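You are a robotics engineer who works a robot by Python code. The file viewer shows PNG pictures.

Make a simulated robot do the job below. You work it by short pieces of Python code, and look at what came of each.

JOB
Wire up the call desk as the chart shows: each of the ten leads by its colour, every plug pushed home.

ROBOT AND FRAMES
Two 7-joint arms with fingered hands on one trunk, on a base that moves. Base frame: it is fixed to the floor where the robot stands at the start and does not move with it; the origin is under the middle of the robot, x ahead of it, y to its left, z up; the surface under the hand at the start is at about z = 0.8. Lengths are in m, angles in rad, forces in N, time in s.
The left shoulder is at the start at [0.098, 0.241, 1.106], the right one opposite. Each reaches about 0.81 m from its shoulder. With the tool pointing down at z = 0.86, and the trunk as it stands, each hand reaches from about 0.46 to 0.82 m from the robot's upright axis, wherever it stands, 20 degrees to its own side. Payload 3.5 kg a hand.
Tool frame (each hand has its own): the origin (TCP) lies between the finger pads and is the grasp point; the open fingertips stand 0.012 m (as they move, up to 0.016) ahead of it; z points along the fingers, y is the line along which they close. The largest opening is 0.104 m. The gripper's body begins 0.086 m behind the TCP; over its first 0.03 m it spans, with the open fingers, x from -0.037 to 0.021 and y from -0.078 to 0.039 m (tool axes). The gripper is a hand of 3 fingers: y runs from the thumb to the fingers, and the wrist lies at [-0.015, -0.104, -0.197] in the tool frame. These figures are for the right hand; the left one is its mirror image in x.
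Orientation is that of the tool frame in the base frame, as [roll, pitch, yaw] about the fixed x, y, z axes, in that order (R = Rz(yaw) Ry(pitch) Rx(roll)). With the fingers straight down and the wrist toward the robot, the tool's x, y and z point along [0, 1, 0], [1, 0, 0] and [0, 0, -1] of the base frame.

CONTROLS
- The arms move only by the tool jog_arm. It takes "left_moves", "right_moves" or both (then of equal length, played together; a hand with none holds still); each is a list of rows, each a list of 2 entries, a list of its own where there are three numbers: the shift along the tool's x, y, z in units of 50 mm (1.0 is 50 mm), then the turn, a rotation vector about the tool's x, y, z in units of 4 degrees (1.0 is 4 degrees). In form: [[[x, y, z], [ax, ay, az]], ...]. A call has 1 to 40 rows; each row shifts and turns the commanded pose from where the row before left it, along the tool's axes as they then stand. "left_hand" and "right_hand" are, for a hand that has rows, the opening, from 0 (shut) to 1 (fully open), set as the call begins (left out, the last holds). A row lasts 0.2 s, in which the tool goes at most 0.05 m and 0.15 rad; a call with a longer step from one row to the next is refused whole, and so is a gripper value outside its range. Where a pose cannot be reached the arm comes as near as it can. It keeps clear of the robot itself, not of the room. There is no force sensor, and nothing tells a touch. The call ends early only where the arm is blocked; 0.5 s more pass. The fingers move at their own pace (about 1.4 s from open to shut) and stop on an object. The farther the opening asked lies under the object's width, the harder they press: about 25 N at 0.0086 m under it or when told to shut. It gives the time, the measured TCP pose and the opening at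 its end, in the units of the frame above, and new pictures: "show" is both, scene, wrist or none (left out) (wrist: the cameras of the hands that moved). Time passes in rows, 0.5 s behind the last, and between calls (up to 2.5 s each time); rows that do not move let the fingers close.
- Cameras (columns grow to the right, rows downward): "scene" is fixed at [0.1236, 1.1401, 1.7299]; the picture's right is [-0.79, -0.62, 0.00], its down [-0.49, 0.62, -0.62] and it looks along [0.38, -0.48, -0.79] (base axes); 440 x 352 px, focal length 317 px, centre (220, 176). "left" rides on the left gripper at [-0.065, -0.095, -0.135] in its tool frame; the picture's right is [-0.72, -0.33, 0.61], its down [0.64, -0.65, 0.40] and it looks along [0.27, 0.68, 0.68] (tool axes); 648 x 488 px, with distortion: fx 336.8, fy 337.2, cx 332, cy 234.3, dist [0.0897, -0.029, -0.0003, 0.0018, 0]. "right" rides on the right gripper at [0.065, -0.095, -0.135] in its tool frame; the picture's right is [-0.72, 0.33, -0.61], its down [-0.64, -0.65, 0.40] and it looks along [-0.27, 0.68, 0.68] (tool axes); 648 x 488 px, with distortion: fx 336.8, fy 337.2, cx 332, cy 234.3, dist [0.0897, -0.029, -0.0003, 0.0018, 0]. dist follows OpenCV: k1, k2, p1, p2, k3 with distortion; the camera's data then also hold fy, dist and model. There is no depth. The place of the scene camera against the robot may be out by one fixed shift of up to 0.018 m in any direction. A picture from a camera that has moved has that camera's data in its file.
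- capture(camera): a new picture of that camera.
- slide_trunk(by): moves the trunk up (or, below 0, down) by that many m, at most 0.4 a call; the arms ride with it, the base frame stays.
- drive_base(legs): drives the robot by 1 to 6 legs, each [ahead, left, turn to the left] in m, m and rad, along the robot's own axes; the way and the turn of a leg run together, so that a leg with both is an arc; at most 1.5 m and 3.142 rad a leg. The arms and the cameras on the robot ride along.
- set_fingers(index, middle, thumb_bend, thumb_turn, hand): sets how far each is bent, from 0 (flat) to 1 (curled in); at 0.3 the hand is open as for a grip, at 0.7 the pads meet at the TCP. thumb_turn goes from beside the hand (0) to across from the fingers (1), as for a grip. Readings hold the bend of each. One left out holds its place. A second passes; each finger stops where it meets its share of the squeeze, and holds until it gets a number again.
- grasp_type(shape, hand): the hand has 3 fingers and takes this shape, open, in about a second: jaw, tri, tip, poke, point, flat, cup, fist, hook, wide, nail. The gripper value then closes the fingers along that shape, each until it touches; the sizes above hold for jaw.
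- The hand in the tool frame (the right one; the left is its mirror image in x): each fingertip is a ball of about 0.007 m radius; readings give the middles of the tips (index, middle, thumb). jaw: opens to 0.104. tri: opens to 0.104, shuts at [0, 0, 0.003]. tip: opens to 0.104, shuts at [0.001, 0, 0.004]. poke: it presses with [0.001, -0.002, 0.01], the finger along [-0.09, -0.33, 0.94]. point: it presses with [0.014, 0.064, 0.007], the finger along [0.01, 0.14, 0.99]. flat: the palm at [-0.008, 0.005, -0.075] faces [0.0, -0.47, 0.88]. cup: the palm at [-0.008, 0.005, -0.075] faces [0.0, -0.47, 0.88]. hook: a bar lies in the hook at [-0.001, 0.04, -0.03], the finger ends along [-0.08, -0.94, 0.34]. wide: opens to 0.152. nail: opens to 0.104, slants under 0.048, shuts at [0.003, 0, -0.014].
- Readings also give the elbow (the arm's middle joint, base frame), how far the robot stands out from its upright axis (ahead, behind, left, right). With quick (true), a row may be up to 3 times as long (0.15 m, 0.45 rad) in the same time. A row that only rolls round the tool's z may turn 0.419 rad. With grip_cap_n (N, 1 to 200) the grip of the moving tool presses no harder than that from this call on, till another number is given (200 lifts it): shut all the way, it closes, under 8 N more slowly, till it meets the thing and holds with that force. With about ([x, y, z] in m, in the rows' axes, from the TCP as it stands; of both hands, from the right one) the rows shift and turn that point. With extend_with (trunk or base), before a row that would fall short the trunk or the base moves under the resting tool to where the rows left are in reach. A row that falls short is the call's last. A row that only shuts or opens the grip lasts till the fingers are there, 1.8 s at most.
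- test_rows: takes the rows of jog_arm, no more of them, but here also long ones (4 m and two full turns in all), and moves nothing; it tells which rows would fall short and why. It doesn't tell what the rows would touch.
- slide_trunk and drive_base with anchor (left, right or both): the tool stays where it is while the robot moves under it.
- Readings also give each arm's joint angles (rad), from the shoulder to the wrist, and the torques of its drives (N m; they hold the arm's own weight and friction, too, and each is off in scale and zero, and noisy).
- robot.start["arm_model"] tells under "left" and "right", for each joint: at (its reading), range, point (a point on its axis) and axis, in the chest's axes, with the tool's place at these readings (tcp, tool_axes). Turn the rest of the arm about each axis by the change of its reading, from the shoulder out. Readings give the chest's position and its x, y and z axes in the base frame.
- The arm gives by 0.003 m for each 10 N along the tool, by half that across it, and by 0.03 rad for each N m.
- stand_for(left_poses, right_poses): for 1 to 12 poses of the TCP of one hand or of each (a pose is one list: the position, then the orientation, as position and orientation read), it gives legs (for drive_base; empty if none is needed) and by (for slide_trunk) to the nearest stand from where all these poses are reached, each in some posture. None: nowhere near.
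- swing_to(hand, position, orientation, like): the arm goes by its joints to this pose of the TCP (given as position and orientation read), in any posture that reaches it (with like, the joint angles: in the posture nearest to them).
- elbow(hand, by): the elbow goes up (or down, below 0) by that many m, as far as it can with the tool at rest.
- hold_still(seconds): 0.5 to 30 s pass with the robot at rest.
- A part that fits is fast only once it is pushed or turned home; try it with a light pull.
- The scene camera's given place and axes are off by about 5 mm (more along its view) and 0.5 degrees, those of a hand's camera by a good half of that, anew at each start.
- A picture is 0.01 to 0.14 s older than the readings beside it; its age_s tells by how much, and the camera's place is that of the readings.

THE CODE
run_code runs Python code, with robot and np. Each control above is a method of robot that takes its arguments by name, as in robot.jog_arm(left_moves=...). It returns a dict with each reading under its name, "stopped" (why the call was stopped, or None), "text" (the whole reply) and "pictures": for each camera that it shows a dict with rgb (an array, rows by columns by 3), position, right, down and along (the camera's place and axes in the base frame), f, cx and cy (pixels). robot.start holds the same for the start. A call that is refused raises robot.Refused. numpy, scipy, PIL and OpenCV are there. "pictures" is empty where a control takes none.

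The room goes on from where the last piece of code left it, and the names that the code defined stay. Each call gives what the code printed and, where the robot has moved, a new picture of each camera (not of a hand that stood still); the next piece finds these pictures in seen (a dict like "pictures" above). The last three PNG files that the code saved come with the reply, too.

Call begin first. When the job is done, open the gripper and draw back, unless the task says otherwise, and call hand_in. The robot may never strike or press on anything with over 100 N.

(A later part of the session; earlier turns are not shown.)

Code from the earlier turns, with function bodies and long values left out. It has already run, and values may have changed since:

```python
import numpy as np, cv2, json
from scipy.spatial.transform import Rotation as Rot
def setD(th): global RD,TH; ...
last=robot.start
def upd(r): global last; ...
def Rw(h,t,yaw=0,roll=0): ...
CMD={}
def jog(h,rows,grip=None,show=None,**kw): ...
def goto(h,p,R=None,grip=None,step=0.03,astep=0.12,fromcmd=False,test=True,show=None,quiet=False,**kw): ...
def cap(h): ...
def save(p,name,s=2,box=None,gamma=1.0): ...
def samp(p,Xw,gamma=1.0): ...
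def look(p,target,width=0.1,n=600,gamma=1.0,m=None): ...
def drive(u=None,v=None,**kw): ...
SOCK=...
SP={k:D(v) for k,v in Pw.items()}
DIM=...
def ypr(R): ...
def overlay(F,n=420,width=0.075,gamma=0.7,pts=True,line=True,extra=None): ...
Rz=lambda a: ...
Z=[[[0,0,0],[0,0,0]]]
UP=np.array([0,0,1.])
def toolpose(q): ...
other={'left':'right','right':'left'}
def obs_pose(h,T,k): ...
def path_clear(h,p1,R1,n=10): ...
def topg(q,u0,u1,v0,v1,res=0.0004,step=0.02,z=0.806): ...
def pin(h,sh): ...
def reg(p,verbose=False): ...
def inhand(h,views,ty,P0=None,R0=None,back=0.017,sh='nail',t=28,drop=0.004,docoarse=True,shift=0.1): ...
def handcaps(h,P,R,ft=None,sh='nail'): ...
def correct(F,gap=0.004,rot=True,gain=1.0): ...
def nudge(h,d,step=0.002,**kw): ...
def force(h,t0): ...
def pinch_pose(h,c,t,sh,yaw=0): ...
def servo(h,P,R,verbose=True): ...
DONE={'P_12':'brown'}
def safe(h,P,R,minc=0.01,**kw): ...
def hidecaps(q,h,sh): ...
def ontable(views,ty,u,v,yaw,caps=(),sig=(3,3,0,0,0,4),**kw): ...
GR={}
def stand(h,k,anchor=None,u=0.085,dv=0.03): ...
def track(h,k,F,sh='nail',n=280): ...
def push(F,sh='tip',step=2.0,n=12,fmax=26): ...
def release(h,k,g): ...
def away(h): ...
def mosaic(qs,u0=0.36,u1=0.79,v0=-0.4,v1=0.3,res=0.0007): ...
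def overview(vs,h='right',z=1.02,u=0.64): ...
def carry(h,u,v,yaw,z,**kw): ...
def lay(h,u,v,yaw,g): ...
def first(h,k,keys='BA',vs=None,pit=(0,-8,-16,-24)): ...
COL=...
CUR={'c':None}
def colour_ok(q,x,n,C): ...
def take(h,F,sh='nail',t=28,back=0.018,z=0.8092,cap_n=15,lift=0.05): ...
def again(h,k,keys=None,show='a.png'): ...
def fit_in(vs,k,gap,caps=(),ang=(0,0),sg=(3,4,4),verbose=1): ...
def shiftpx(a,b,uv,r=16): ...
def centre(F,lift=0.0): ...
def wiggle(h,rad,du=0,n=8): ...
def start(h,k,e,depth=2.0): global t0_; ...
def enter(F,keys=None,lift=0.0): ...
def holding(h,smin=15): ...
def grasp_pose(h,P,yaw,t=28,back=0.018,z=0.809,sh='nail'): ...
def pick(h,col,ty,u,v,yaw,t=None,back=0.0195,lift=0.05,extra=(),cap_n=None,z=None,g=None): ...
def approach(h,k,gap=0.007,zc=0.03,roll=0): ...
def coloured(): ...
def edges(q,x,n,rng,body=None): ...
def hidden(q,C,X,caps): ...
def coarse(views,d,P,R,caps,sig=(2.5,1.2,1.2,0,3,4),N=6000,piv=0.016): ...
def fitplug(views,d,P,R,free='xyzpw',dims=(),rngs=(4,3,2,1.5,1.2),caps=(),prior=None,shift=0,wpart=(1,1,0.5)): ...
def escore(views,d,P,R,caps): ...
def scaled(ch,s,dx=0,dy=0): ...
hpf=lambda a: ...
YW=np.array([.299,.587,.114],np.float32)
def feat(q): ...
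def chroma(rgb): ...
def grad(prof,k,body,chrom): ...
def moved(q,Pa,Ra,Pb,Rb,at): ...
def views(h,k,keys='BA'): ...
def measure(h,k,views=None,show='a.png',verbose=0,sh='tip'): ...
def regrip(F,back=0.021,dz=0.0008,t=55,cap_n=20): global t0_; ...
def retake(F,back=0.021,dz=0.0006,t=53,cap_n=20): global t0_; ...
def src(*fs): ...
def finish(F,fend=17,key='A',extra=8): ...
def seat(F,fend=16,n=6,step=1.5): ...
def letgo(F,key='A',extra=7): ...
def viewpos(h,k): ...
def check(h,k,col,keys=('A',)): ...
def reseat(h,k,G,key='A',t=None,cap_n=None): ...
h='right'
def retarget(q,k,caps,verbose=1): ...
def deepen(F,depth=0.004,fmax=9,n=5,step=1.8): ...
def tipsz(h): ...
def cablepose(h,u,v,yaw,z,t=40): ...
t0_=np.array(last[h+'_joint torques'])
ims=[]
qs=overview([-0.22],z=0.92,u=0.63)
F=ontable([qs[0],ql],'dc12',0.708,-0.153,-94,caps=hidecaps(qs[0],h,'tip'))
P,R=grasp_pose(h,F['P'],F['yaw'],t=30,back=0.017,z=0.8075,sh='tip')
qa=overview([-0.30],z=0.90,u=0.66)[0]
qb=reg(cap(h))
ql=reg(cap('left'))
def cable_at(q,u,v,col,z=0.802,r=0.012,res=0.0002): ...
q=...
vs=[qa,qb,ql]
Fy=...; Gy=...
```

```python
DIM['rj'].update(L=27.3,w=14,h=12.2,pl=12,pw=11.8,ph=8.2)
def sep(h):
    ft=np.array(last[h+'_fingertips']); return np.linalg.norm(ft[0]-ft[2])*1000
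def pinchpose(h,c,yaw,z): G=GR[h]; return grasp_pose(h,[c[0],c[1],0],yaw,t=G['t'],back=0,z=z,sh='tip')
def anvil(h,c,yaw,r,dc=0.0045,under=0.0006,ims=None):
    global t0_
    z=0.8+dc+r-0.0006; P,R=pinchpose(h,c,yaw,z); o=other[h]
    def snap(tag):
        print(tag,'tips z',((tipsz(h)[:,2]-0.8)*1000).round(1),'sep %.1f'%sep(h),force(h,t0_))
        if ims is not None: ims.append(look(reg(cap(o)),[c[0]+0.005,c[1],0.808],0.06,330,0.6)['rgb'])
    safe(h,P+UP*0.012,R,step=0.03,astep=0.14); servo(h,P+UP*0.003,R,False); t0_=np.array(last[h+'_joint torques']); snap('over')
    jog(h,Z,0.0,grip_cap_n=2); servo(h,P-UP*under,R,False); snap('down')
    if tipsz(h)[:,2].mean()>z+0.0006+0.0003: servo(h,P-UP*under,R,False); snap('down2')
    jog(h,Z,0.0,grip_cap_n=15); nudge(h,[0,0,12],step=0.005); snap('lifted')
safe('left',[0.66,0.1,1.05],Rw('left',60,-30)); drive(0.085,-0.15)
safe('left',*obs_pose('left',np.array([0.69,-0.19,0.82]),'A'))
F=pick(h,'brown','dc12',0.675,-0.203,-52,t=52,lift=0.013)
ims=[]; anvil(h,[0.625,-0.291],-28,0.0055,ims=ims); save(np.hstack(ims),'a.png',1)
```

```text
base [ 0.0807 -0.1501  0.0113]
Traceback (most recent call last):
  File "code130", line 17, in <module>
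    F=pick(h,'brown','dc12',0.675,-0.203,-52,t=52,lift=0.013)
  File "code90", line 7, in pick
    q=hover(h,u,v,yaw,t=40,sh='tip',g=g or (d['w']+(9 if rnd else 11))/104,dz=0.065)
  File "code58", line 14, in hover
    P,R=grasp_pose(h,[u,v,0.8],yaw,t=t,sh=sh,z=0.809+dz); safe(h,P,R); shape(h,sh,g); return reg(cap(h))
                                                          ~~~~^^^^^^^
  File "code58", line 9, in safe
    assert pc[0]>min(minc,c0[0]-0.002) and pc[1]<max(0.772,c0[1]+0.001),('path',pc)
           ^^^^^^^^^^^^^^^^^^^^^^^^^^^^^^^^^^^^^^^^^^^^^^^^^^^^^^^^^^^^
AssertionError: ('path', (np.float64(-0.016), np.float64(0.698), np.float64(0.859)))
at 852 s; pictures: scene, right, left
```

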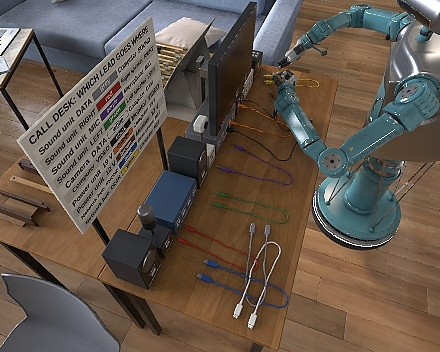

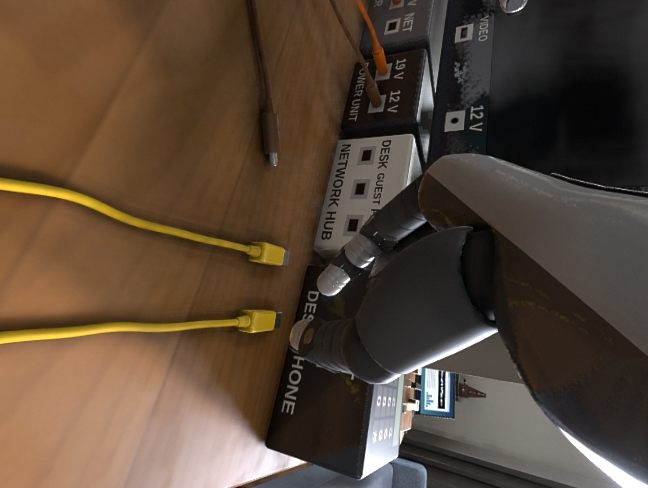

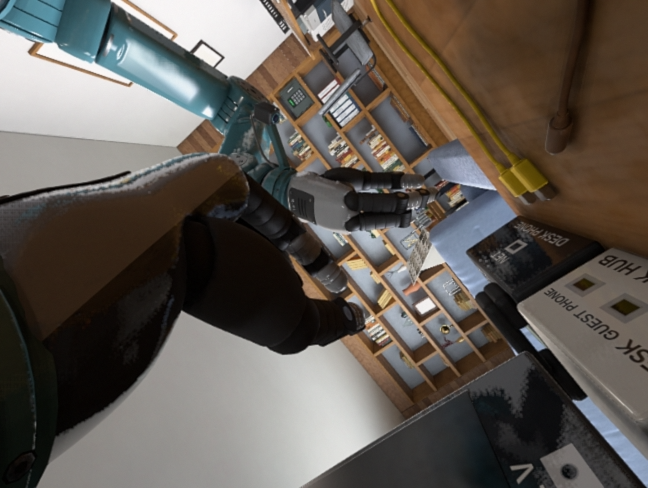

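```python
safe('left',*obs_pose('left',np.array([0.74,-0.09,0.82]),'A'))
F=pick(h,'brown','dc12',0.675,-0.203,-52,t=52,lift=0.013)
ims=[]; anvil(h,[0.625,-0.291],-28,0.0055,ims=ims); save(np.hstack(ims),'a.png',1)
```

```text
dc12 [ 0.6751 -0.2025  0.8055] [-55.   0.   0.] [0.09 0.09 0.2 ] 0.18
tips z [0.807  0.8086]
sep closed 22.2 lifted 20.9 [  1.3   8.9   4.   -0.8 -11.9   4. ]
over tips z [11.1 13.2] sep 20.0 [0. 0. 0.]
down tips z [ 9.2 11. ] sep 21.6 [-1.4 -0.2 -1.6]
lifted tips z [19.3 20.6] sep 20.7 [-0.5 -0.6  1.1]
at 865 s; pictures: scene, right, left, c.png, a.png
```

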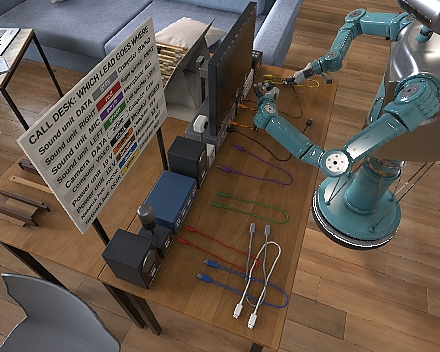

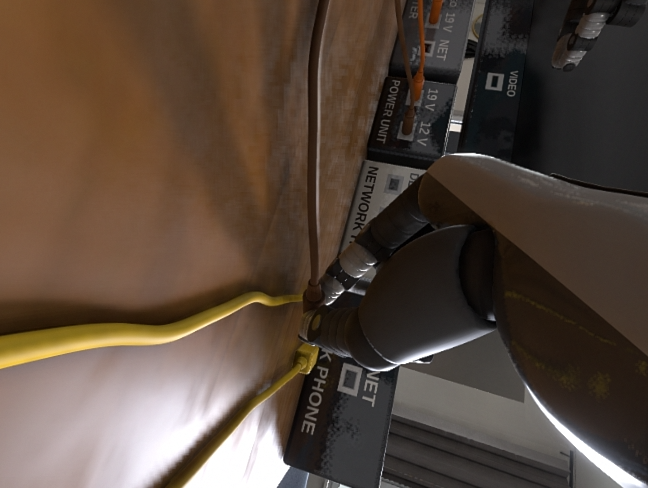

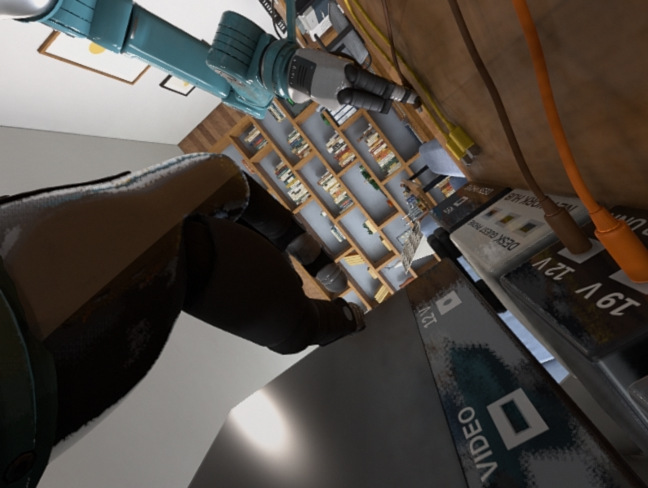

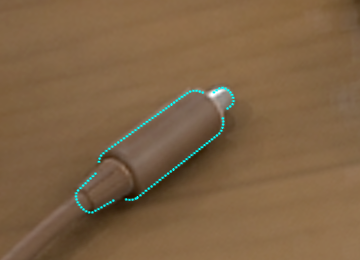

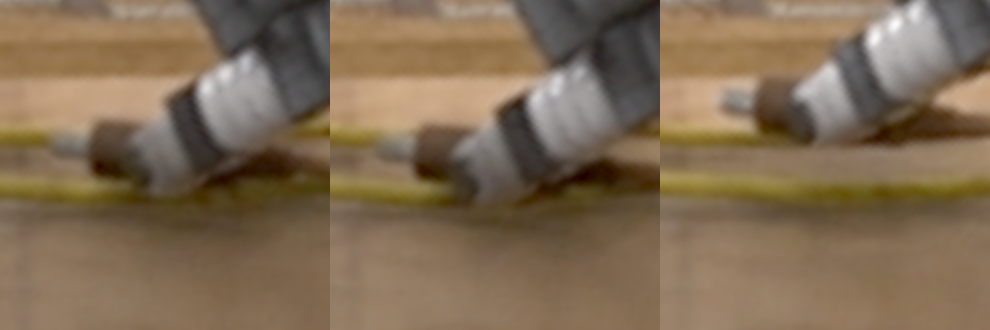

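```python
def held(h,ty,vs=None,pit=(4,-2,-8),show='a.png'):
    G=GR[h]; vs=vs or [reg(cap(h)),reg(cap(other[h]))]; d=DIM[ty]; P,R=toolpose(vs[0]); ft=np.array(last[h+'_fingertips']); c=P+R@ft[[0,2]].mean(0); caps=handcaps(h,P,R,ft,G['sh'])
    Rn=R@pinch_pose(h,c,G['t'],G['sh'])[1].T; res=[]
    for pt in pit:
        R0=Rn@Rot.from_euler('y',pt,degrees=True).as_matrix(); P0=c+R0@[G['back'],0,-G['drop']]; sig=np.array((2.5,1.2,1.5,0 if d['round'] else 3,3,4))
        for f in (1,0.5): P0,R0=coarse(vs,d,P0,R0,caps,sig*f,N=3000,piv=G['back'])
        res.append((escore(vs,d,P0,R0,caps),P0,R0))
    _,P0,R0=max(res,key=lambda a:a[0]); F=inhand(h,vs,ty,P0,R0,docoarse=False,shift=0.3,sh='tip'); F['pinch']=F['R'].T@(c-F['P'])*1000
    if show: save(overlay(F,400,0.06)[50:-50],show,1)
    return F
safe('left',*obs_pose('left',np.array([0.71,-0.20,0.83]),'A'))
GR[h]['drop']=0.001; F=held(h,'dc12'); print(sep(h))
```

```text
tip [ 0.6484 -0.3041  0.8173] ypr [-28.8  -0.7   2.1] sd [0.28 0.25 0.17 0.2  0.53] pinch in plug [-18.4  -0.5   3.3] med 0.11
20.671477934584164
at 867 s; pictures: scene, left, a.png
```

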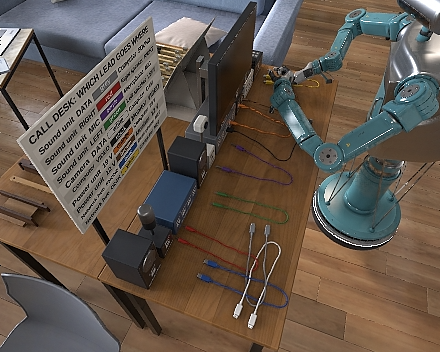

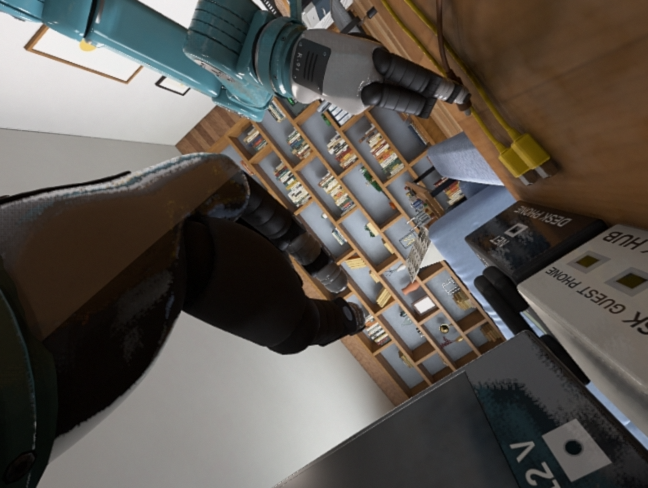

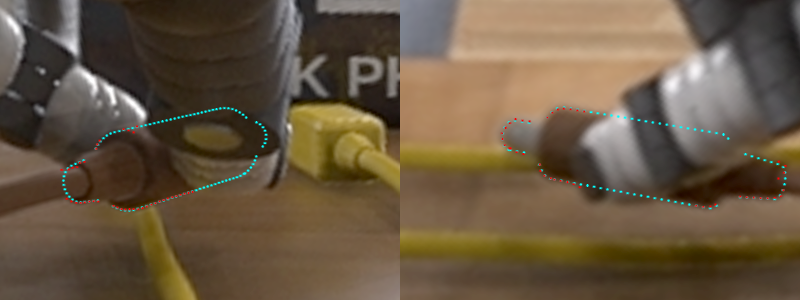

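```python
c=[0.625,-0.291]; P,R=pinchpose(h,c,-28,0.8125); servo(h,P+UP*0.002,R); servo(h,P,R)
ims=[look(reg(cap('left')),[0.63,-0.291,0.808],0.06,400,0.6,260)['rgb']]
jog(h,Z,13.0/104); print(sep(h),tipsz(h)[:,2])
ims.append(look(reg(cap('left')),[0.63,-0.291,0.808],0.06,400,0.6,260)['rgb']); ims.append(look(reg(cap(h)),[0.63,-0.291,0.808],0.06,400,0.6,260)['rgb'])
save(np.hstack(ims),'b.png',1)
GR[h]['drop']=0.004; F=held(h,'dc12',pit=(15,8,0,-8))
```

```text
servo [ 0.3  0.2 -6. ]
servo [ 0.2  0.4 -2.3]
29.238673020504883 [0.8138 0.8132]
tip [ 0.6428 -0.3107  0.8099] ypr [-45.2   1.1   1. ] sd [0.37 0.3  0.19 0.26 0.78] pinch in plug [-17.5   1.2   3.1] med 0.19
at 869 s; pictures: scene, right, b.png, a.png
```

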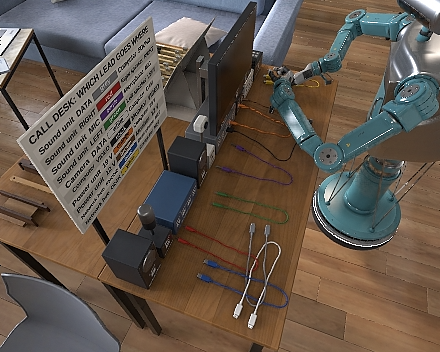

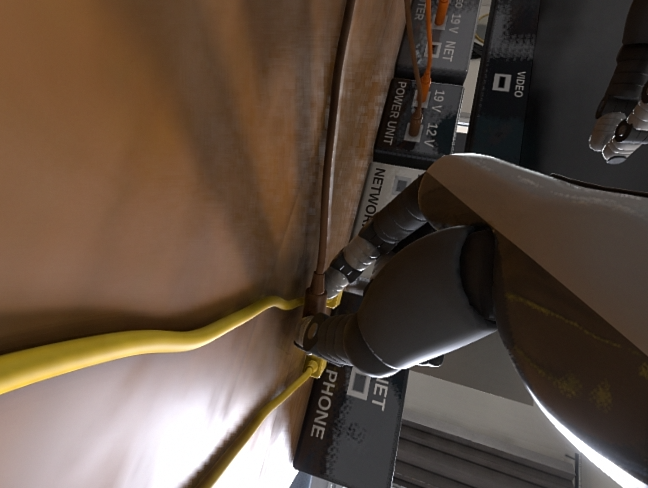

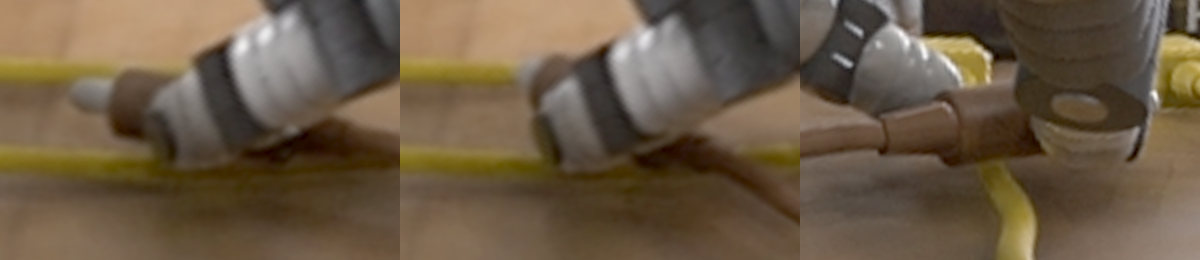

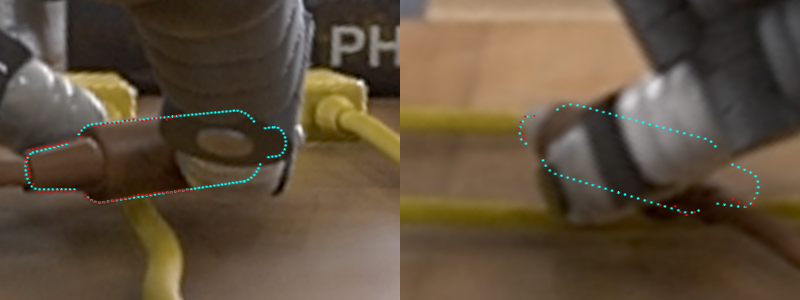

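```python
c=F['P']-F['R'][:,0]*0.0195; print(c)
P,R=pinchpose(h,c,-38,c[2]-0.0006-0.0005); servo(h,P,R); servo(h,P,R); print(tipsz(h)[:,2])
jog(h,Z,0.0,grip_cap_n=15); print(sep(h),tipsz(h)[:,2]); nudge(h,[0,0,10],step=0.005)
GR[h]['drop']=0.0; F=held(h,'dc12'); print(sep(h))
```

```text
[ 0.6232 -0.2909  0.8104]
servo [-1.6  0.8 -3.7]
servo [ 0.2 -0.2 -0.1]
[0.8102 0.8096]
19.161680510852904 [0.8082 0.8097]
tip [ 0.646  -0.31    0.8204] ypr [-44.   -0.4   2. ] sd [0.32 0.34 0.2  0.3  0.8 ] pinch in plug [-22.6  -1.7  -1.3] med 0.07
19.066724941635886
at 873 s; pictures: scene, right, a.png
```

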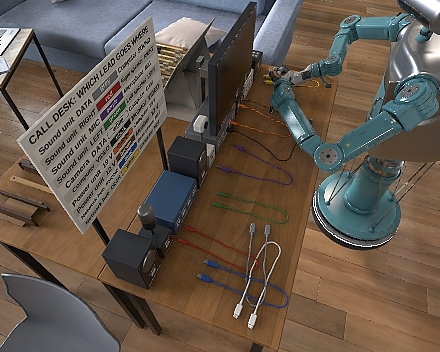

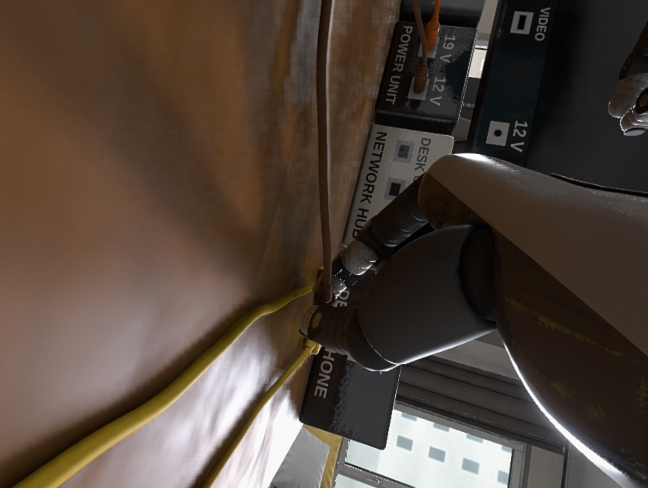

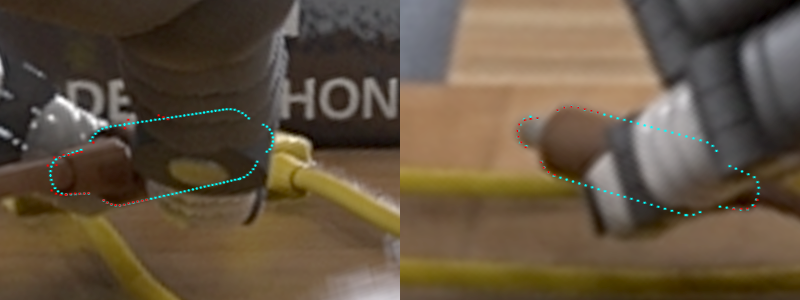

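```python
GR[h].update(back=0.022,drop=-0.001)
P,R=pinchpose(h,[0.64,-0.26],0,0.825); safe(h,P,R,step=0.02,astep=0.1); upd(robot.hold_still(seconds=3))
F=held(h,'dc12'); print(sep(h),np.array(last[h+'_fingertips'])[[0,2]].ravel()*1000)
```

```text
tip [ 0.6695 -0.2606  0.8283] ypr [-6.2 -0.4  2.7] sd [0.34 0.59 0.23 0.32 1.24] pinch in plug [-22.8  -1.5  -1.3] med 0.09
19.066724941635886 [ 1.5  9.7  4.5 -0.4 -9.   1.3]
at 878 s; pictures: scene, right, a.png
```

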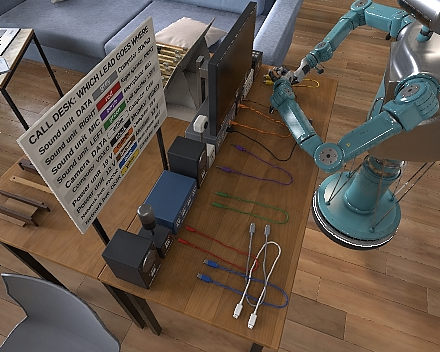

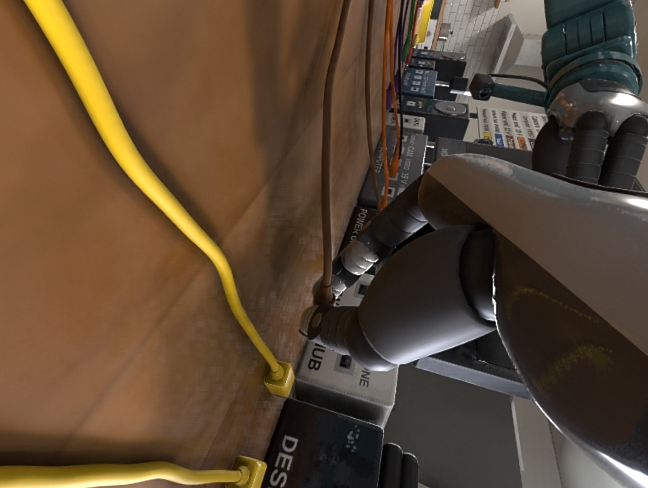

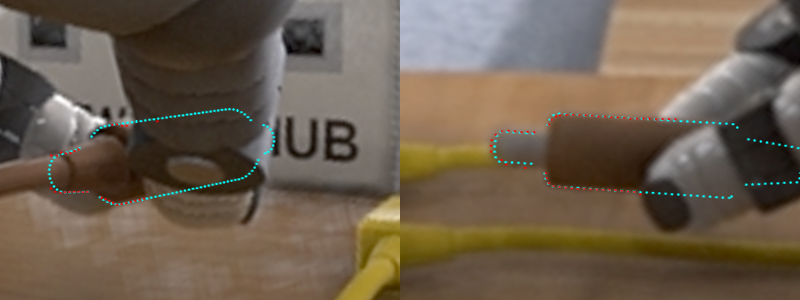

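```python
k='M_12'
safe('left',[0.67,0.05,1.08],Rw('left',55,-30)); nudge(h,[0,0,45],step=0.015); stand(h,k)
safe('left',*obs_pose('left',SP[k]-[0.007,-0.03,0],'B'))
def approach(h,k,gap=0.007,zc=0.03,roll=0,yaw=0):
    G=GR[h]; d=DIM[SOCK[k][2]]; Rr=Rot.from_euler('x',roll+(2 if h=='right' else -2),degrees=True).as_matrix()
    c=SP[k]+[-gap-d['pl']/1000-G['back'],0,G['drop']]; R=Rr@pinch_pose(h,c,G['t'],G['sh'],yaw)[1]; P=c-R@pin(h,G['sh'])
    safe(h,P+[-0.018,0,zc],R,step=0.02,astep=0.09); safe(h,P,R,step=0.01,fromcmd=True)
approach(h,k,zc=0.0,yaw=4)
F=first(h,k,['B','A'],pit=(4,-2,-8))
correct(F,0.0045); F=again(h,k,['B','A'],show='b.png')
```

```text
base [ 0.0838 -0.0738 -0.0087]
hand shift between views [-0.78  0.03 -0.13]
scores [(57, -3), (57, -3), (57, -3)]
tip [ 0.767  -0.0991  0.9225] ypr [ 1.6 -3.1  2.4] sd [0.09 0.14 0.09 0.23 0.39] pinch in plug [-23.3  -1.8  -1.3] med 0.22
==> tip - socket (mm) [-7.68  0.83  0.78] n [12, 3, 4]
hand shift between views [ 0.01 -0.16  0.29]
tip [ 0.7703 -0.1003  0.9222] ypr [-0.6  0.1  2.4] sd [0.09 0.13 0.1  0.23 0.36] pinch in plug [-23.3  -1.9  -1.3] med 0.2
==> tip - socket (mm) [-4.39 -0.35  0.57] n [12, 2, 4]
at 895 s; pictures: scene, right, left, a.png, b.png
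```

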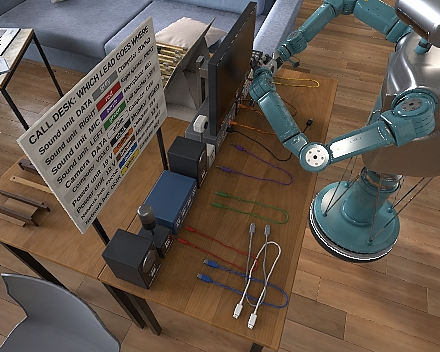

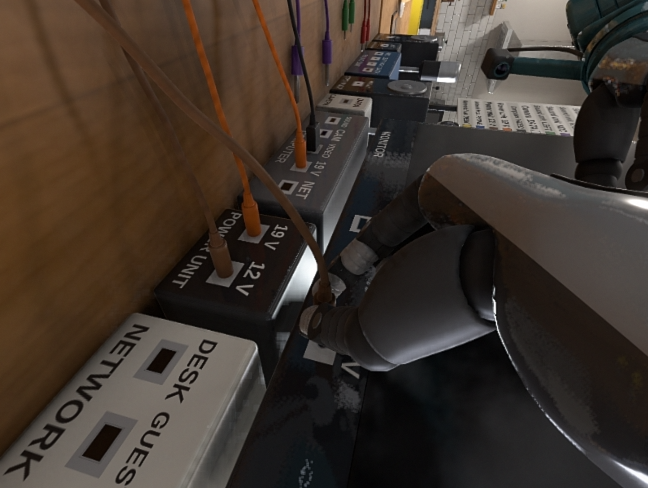

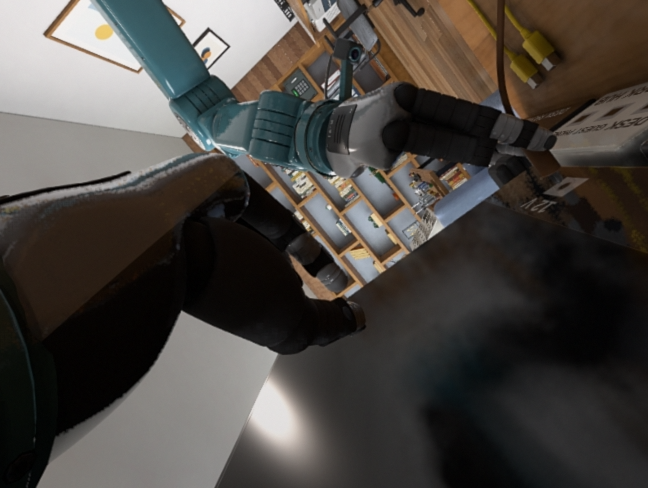

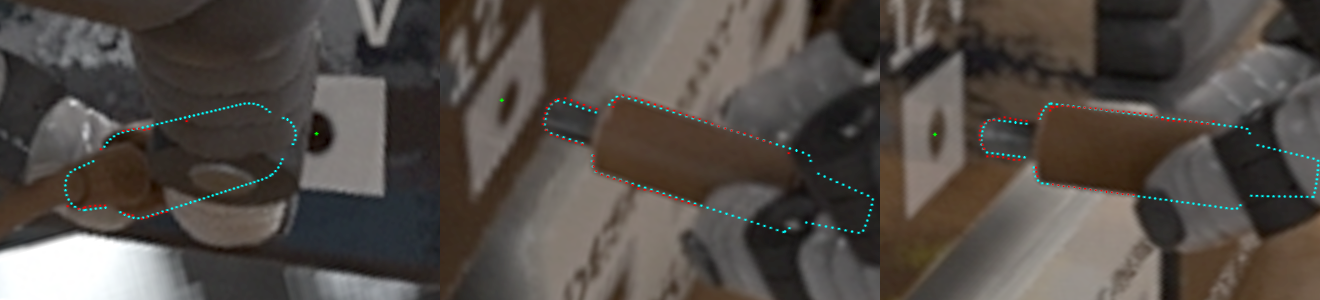

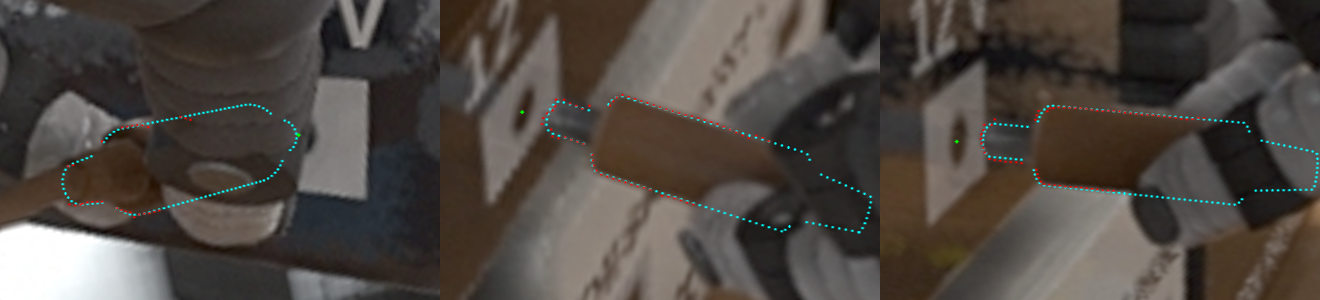

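```python
F=start(h,k,centre(F,0.0))
if F['in'] or F['gap']<0.0082:
    jog(h,Z,0.0,grip_cap_n=20); F=deepen(F,fmax=10)
else: save(F['im'],'a.png',1)
```

```text
bias spread [-0.1  0.2  0.1 -0.5  0.1  0.2 -0.2  0.1]
 gap 8.0 ang [-1.7 -0.3] F [ 1.4 -1.   1.1] give 1.3 pinch [-21.8  -2.4  -1.4] sep 18.9 x [ 1.7 -0.4] med 0.28
 gap 7.9 ang [-2.7  0. ] F [ 3.6  0.4 -0.1] give 1.6 pinch [-21.9  -2.7  -1.5] sep 15.4 x [ 1.  -0.1] med 0.13
 gap 7.0 ang [-2.5 -0.2] F [ 2.4 -0.1  1.1] give 1.7 pinch [-22.2  -2.5  -1.3] sep 15.5 x [ 1.  -0.8] med 0.17
in
 gap 7.1 ang [-1.8  0.3] F [ 4.9 -0.8  1.2] give 3.2 pinch [-21.5  -2.7  -2.2] sep 17.7 x [ 0.7 -0.1] med 0.23
 gap 6.0 ang [-2.3  2. ] F [ 9.1  2.4 -1.2] give 4.0 pinch [-21.5  -2.9  -2.2] sep 17.7 x [ 0.7 -0.1] med 0.16
 gap 5.3 ang [-1.8 -0. ] F [10.5  0.7 -0.1] give 4.6 pinch [-21.1  -3.   -2.2] sep 17.7 x [ 0.7 -0.1] med 0.20
at 904 s; pictures: scene, right, a.png
```

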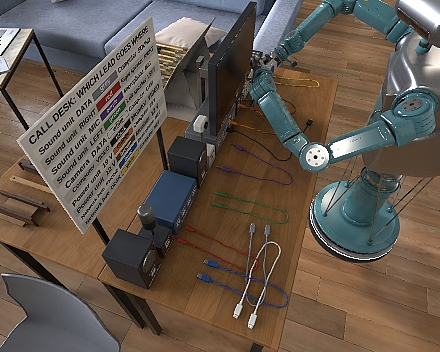

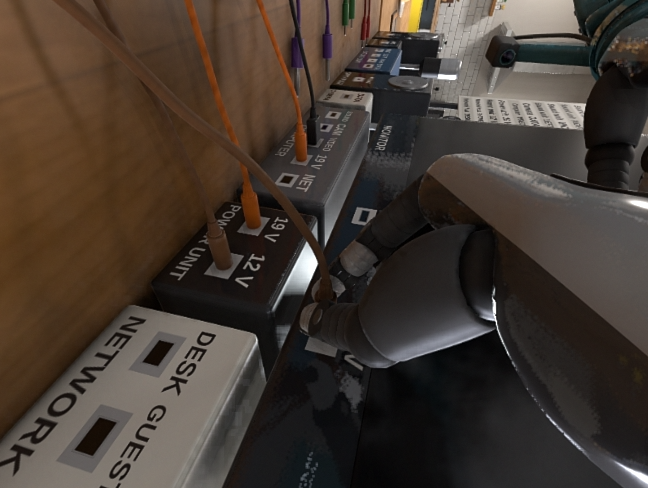

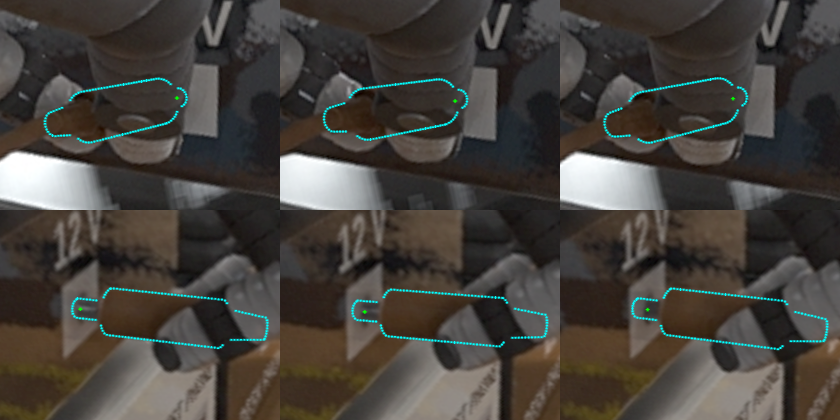

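```python
F=push(F)
```

```text
gap 4.5 ang [-1.8 -0.4] F [11.5 -0.2  0.8] give 5.5 pinch [-20.9  -2.9  -2.2] sep 17.7 x [ 0.7 -0.1] med 0.15
 gap -0.0 ang [-17.3  -2. ] F [9.3 0.1 1.7] give 2.3 pinch [-18.  -10.5  -2.8] sep 17.7 x [ 0.7 -0.1] med 0.05
HALT
at 906 s; pictures: scene, right, a.png
```

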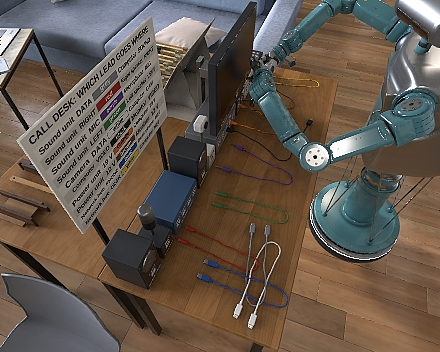

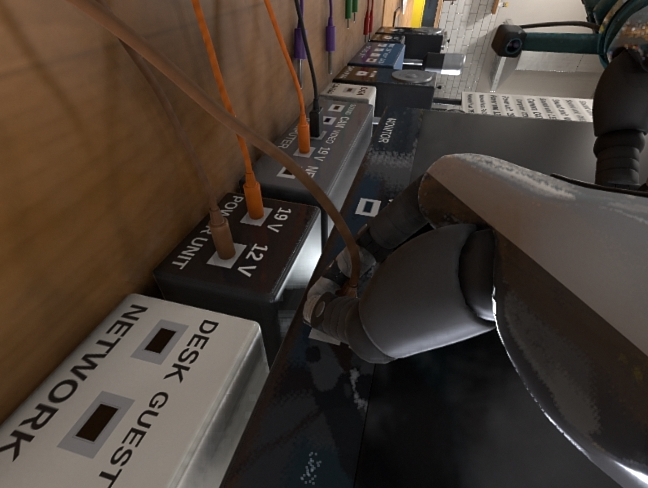

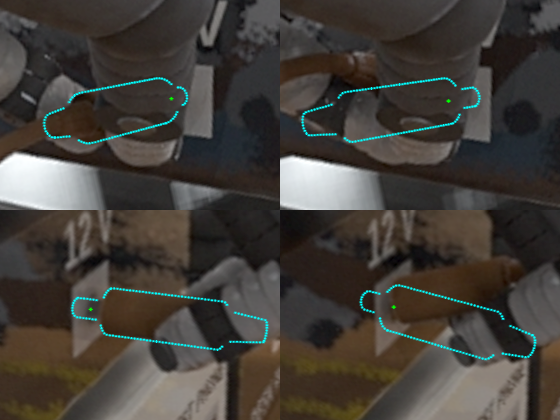

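```python
ql=reg(cap('left')); qr=reg(cap(h))
save(np.hstack([look(q,SP[k]-[0.018,0,0],0.07,600,0.55)['rgb'] for q in (qr,ql)]),'a.png',1); print(np.array(last[h+'_fingertips'])*1000,force(h,t0_))
```

```text
[[  0.7   8.7   4.2]
 [ -8.1  -2.2 -58.8]
 [ -0.1  -8.9   2.2]] [9.3 0.1 1.7]
at 906 s; pictures: a.png
```

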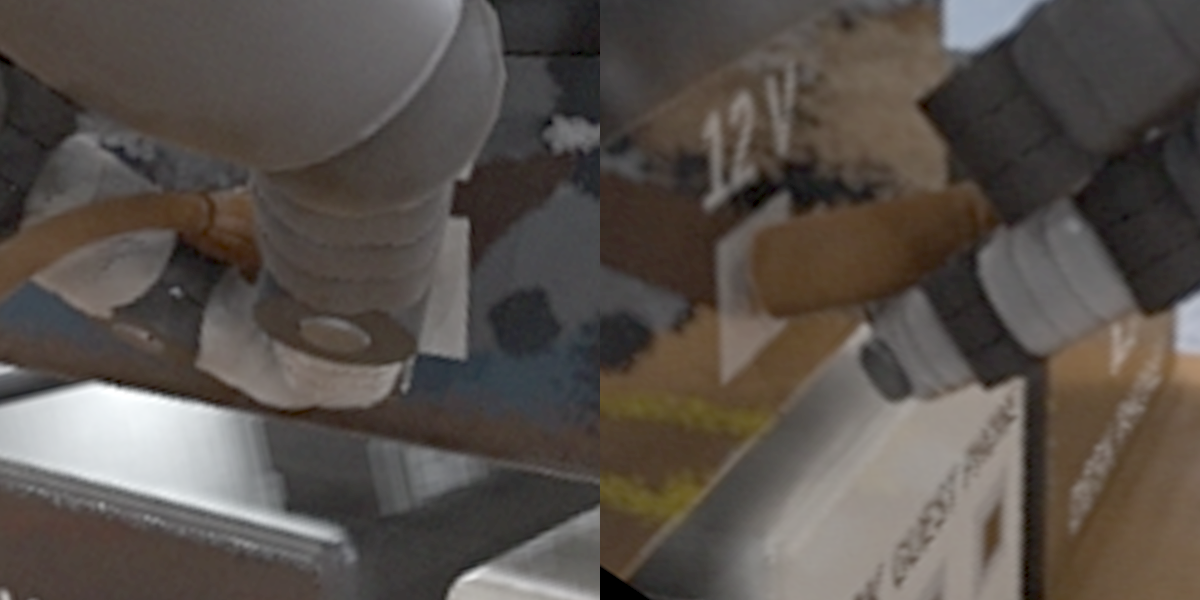

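```python
jog(h,Z,19/104); nudge(h,[-4,0,0])
ql=reg(cap('left')); qr=reg(cap(h))
save(np.hstack([look(q,SP[k]-[0.018,0,0],0.07,500,0.55)['rgb'] for q in (qr,ql)]),'a.png',1); print(np.array(last[h+'_fingertips'])*1000,force(h,t0_))
def fitfree(h,k,gaps=(0.002,0.005),angs=((0,0),(0,10),(0,-10),(0,20)),sh='tip'):
    vs=[reg(cap(h)),reg(cap(other[h]))]; caps=hidecaps(vs[0],h,sh); res=[]
    for g in gaps:
        for a in angs:
            F=fit_in(vs,k,g,caps,a,verbose=0); res.append((escore(vs,F['d'],F['P'],F['R'],caps),F))
    print([(round(s),round(F['gap']*1000,1),tuple(F['ang'].round())) for s,F in res]); F=max(res,key=lambda a:a[0])[1]; F['h']=h; F['k']=k
    save(overlay(F,400,0.06,extra=SP[k])[50:-50],'b.png',1); return F
F=fitfree(h,k)
```

```text
[[  0.2  16.8   4.2]
 [ -8.7  -3.8 -46.6]
 [  0.1 -18.7   2.8]] [-0.  -0.7  0.3]
[(32, np.float64(2.2), (np.float64(2.0), np.float64(2.0))), (29, np.float64(2.2), (np.float64(2.0), np.float64(2.0))), (31, np.float64(2.2), (np.float64(2.0), np.float64(2.0))), (3, np.float64(1.0), (np.float64(6.0), np.float64(22.0))), (30, np.float64(2.2), (np.float64(2.0), np.float64(2.0))), (30, np.float64(2.2), (np.float64(2.0), np.float64(2.0))), (29, np.float64(2.2), (np.float64(2.0), np.float64(2.0))), (3, np.float64(5.2), (np.float64(-14.0), np.float64(21.0)))]
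at 908 s; pictures: scene, right, a.png, b.png
```

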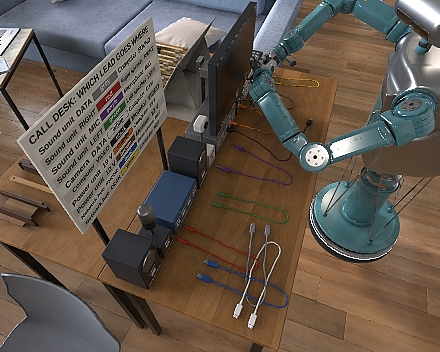

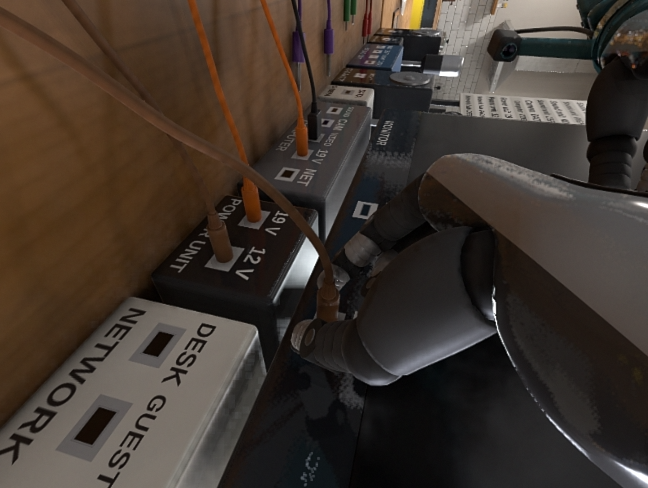

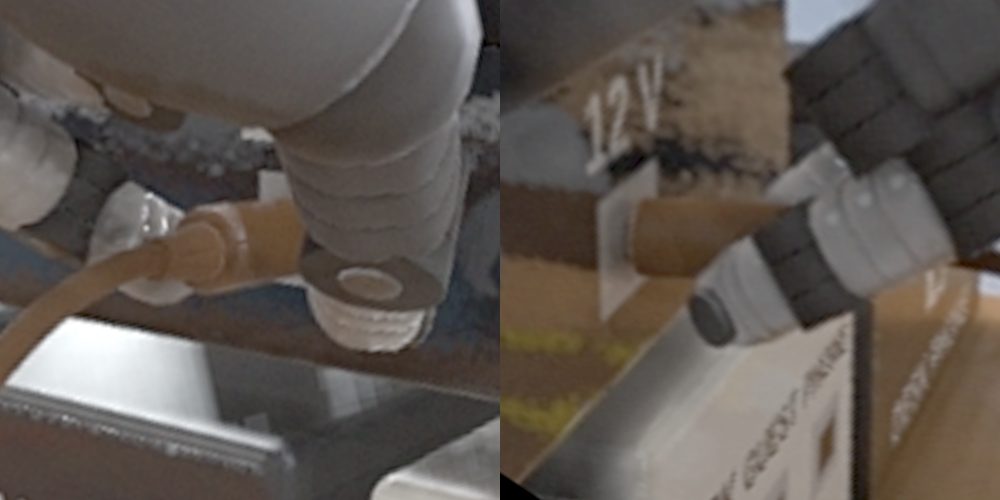

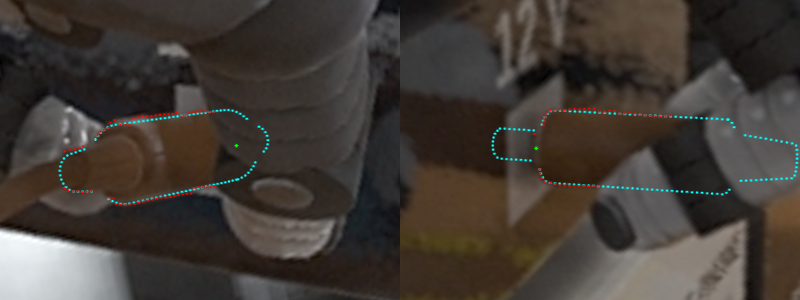

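```python
F=retake(F); F=seat(F,17,9); G=letgo(F,'A')
```

```text
gap 2.1 ang [ 2.6 -1.8] F [-1.2 -0.9  0.7] give -0.0 pinch [-21.1  -0.9   3.6] sep 21.4 x [0.4 0.2] med 0.16
 gap 2.2 ang [ 1.2 -2.1] F [2.9 0.7 1.2] give 0.9 pinch [-20.4  -1.7   3.7] sep 19.8 x [0.8 0.2] med 0.18
 gap 2.1 ang [  2. -10.] F [ 2.6  1.2 -3.3] give 0.8 pinch [-18.8   0.4  11.7] sep 9.4 x [ 1.7 -1.3] med 0.13
 gap 2.0 ang [  1.5 -10.4] F [ 3.2  1.7 -3. ] give 0.9 pinch [-17.6   1.6  10.5] sep 8.4 x [ 2.  -1.7] med 0.13
    M_12 gap 2.2 yaw,pitch [ 0.4 -5.8] med 0.27
at 918 s; pictures: scene, right, b.png
```

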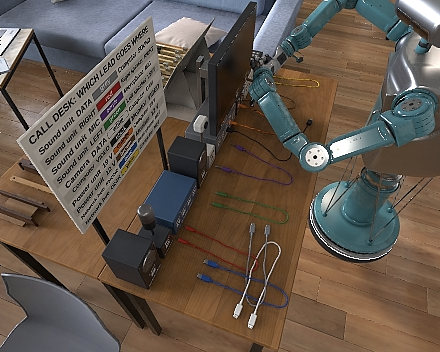

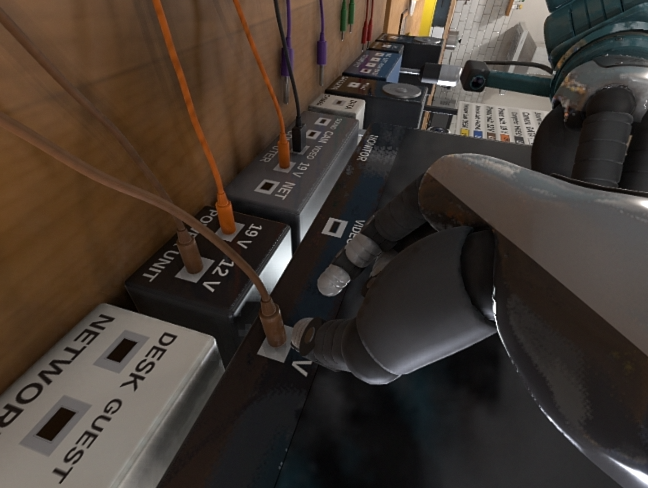

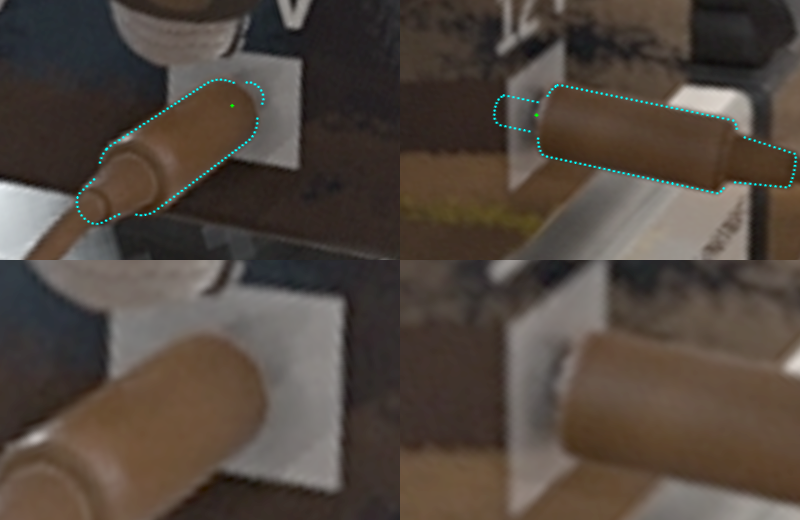

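```python
def retake(F,back=0.021,dz=0.0004,t=53,cap_n=20):
    global t0_
    h,k=F['h'],F['k']; jog(h,Z,(F['d']['w']+5.5)/104)
    for tr in range(3):
        for i in range(3):
            yw,pt=F['ang']; tt=float(np.clip(t-pt,t-3,61)); c=F['P']-F['R'][:,0]*back+[0,0,dz]
            P,R=pinch_pose(h,c,tt,'tip',float(np.clip(yw,-6,6))); servo(h,P,R,False); servo(h,P,R,False); t0_=np.array(last[h+'_joint torques'])
            F=track(h,k,F,'tip')
            if abs(F['pinch'][2]-dz*1000)<1.0: break
        jog(h,Z,0.0,grip_cap_n=cap_n); F=track(h,k,F,'tip')
        if not F['d']['round'] or -1.2<F['pinch'][2]<1.9: break
        jog(h,Z,(F['d']['w']+5.5)/104); F=track(h,k,F,'tip')
    else: raise RuntimeError('no good pinch')
    if abs(F['ang']).max()>2.5:
        dR=Rot.from_rotvec(np.cross(F['R'][:,0],[1,0,0])*0.9).as_matrix(); S=SP[k]+[0.001,0,0]; P,R=CMD[h]
        goto(h,S+dR@(P-S),dR@R,fromcmd=True,step=0.002,astep=0.03,quiet=True); F['ang']=F['ang']*0.2; F=track(h,k,F,'tip')
    return F
F=reseat(h,k,G); F=seat(F,17,9); save(F['im'],'a.png',1)
```

```text
gap 2.3 ang [ 1.1 -6.3] F [0. 0. 0.] give 0.6 pinch [-21.    0.3   0. ] sep 32.2 x [0.4 0.1] med 0.13
 gap 2.3 ang [ 0.3 -0.1] F [ 2.6  2.4 -0.5] give 1.0 pinch [-22.2  -2.2  -2.6] sep 20.4 x [ 1.2 -0.9] med 0.22
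 gap 2.3 ang [-0.3 -0.1] F [ 1.1  0.8 -0.7] give 0.5 pinch [-21.3  -0.2  -2.3] sep 29.3 x [ 0.5 -0.6] med 0.19
 gap 2.4 ang [ 0. -0.] F [0. 0. 0.] give -0.0 pinch [-21.2   0.1  -0.4] sep 31.6 x [1.1 0. ] med 0.21
 gap 2.3 ang [-1.4 -0.2] F [-3.1  0.4  1.6] give -0.7 pinch [-20.4  -1.2  -0.9] sep 20.1 x [ 1.7 -0.5] med 0.14
 gap 2.2 ang [-1.9 -0.3] F [-0.7  0.5  1.4] give 0.6 pinch [-20.6  -1.2  -1.1] sep 19.9 x [1.7 0.2] med 0.14
 gap 2.5 ang [-4.3 -0.5] F [4.4 1.4 0.2] give 1.3 pinch [-19.7  -2.1  -1.1] sep 20.4 x [1.7 0.9] med 0.16
 gap 2.5 ang [-3.4 -0.8] F [ 3.3 -0.6  1.5] give 2.7 pinch [-19.7  -1.8  -0.8] sep 20.4 x [1.7 0.9] med 0.19
 gap 2.1 ang [-1.4 -0.4] F [ 5.4 -1.2  1.2] give 3.8 pinch [-19.7  -1.3  -0.8] sep 20.4 x [1.7 0.9] med 0.16
 gap 2.0 ang [-2.1 -0.8] F [ 8.  -0.3  0.5] give 4.8 pinch [-19.3  -1.6  -0.6] sep 20.4 x [1.7 0.9] med 0.20
 gap 0.4 ang [-1.7 -1.3] F [ 5.1 -3.9  2.3] give 4.6 pinch [-19.7  -1.5  -1.2] sep 19.8 x [1.7 2.6] med 0.13
 gap 0.2 ang [-2.  -0.9] F [10.5 -0.6  0.6] give 5.9 pinch [-19.6  -1.5  -1.2] sep 19.8 x [1.7 2.6] med 0.16
 gap 0.2 ang [-1.5 -0.6] F [10.8 -1.8  1.4] give 7.1 pinch [-19.4  -1.3  -1.2] sep 19.8 x [1.7 2.6] med 0.15
 gap 0.1 ang [-1.9 -0.5] F [15.8  0.1  0.8] give 8.3 pinch [-19.6  -1.5  -0.7] sep 19.5 x [1.5 2.6] med 0.20
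at 933 s; pictures: scene, right, a.png
```

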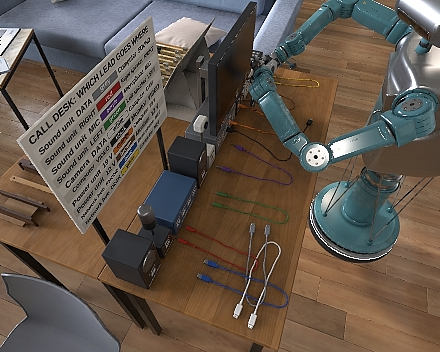

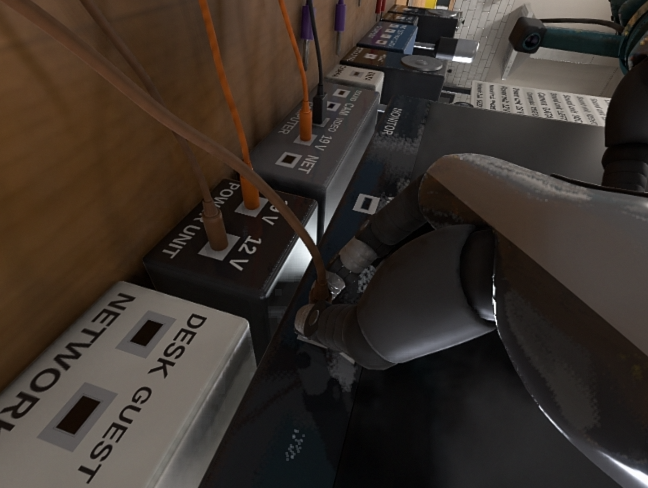

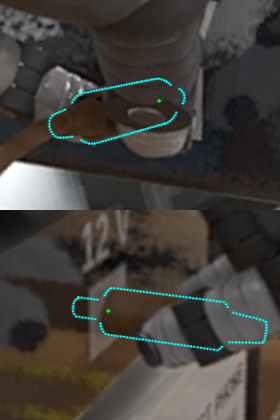

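```python
F=seat(F,17,1); G=letgo(F,'A'); DONE['M_12']='brown'; away(h)
```

```text
gap 0.0 ang [-2.   0.6] F [15.3 -1.6  1.9] give 9.3 pinch [-19.3  -1.6  -1. ] sep 19.5 x [1.5 2.6] med 0.22
 gap 0.1 ang [-1.5 -0.4] F [10.5 -2.3  2.5] give 6.6 pinch [-19.4  -1.6  -0.6] sep 19.5 x [1.5 2.6] med 0.17
    M_12 gap 0.2 yaw,pitch [-0.7  0.2] med 0.20
at 942 s; pictures: scene, right, left, b.png
```

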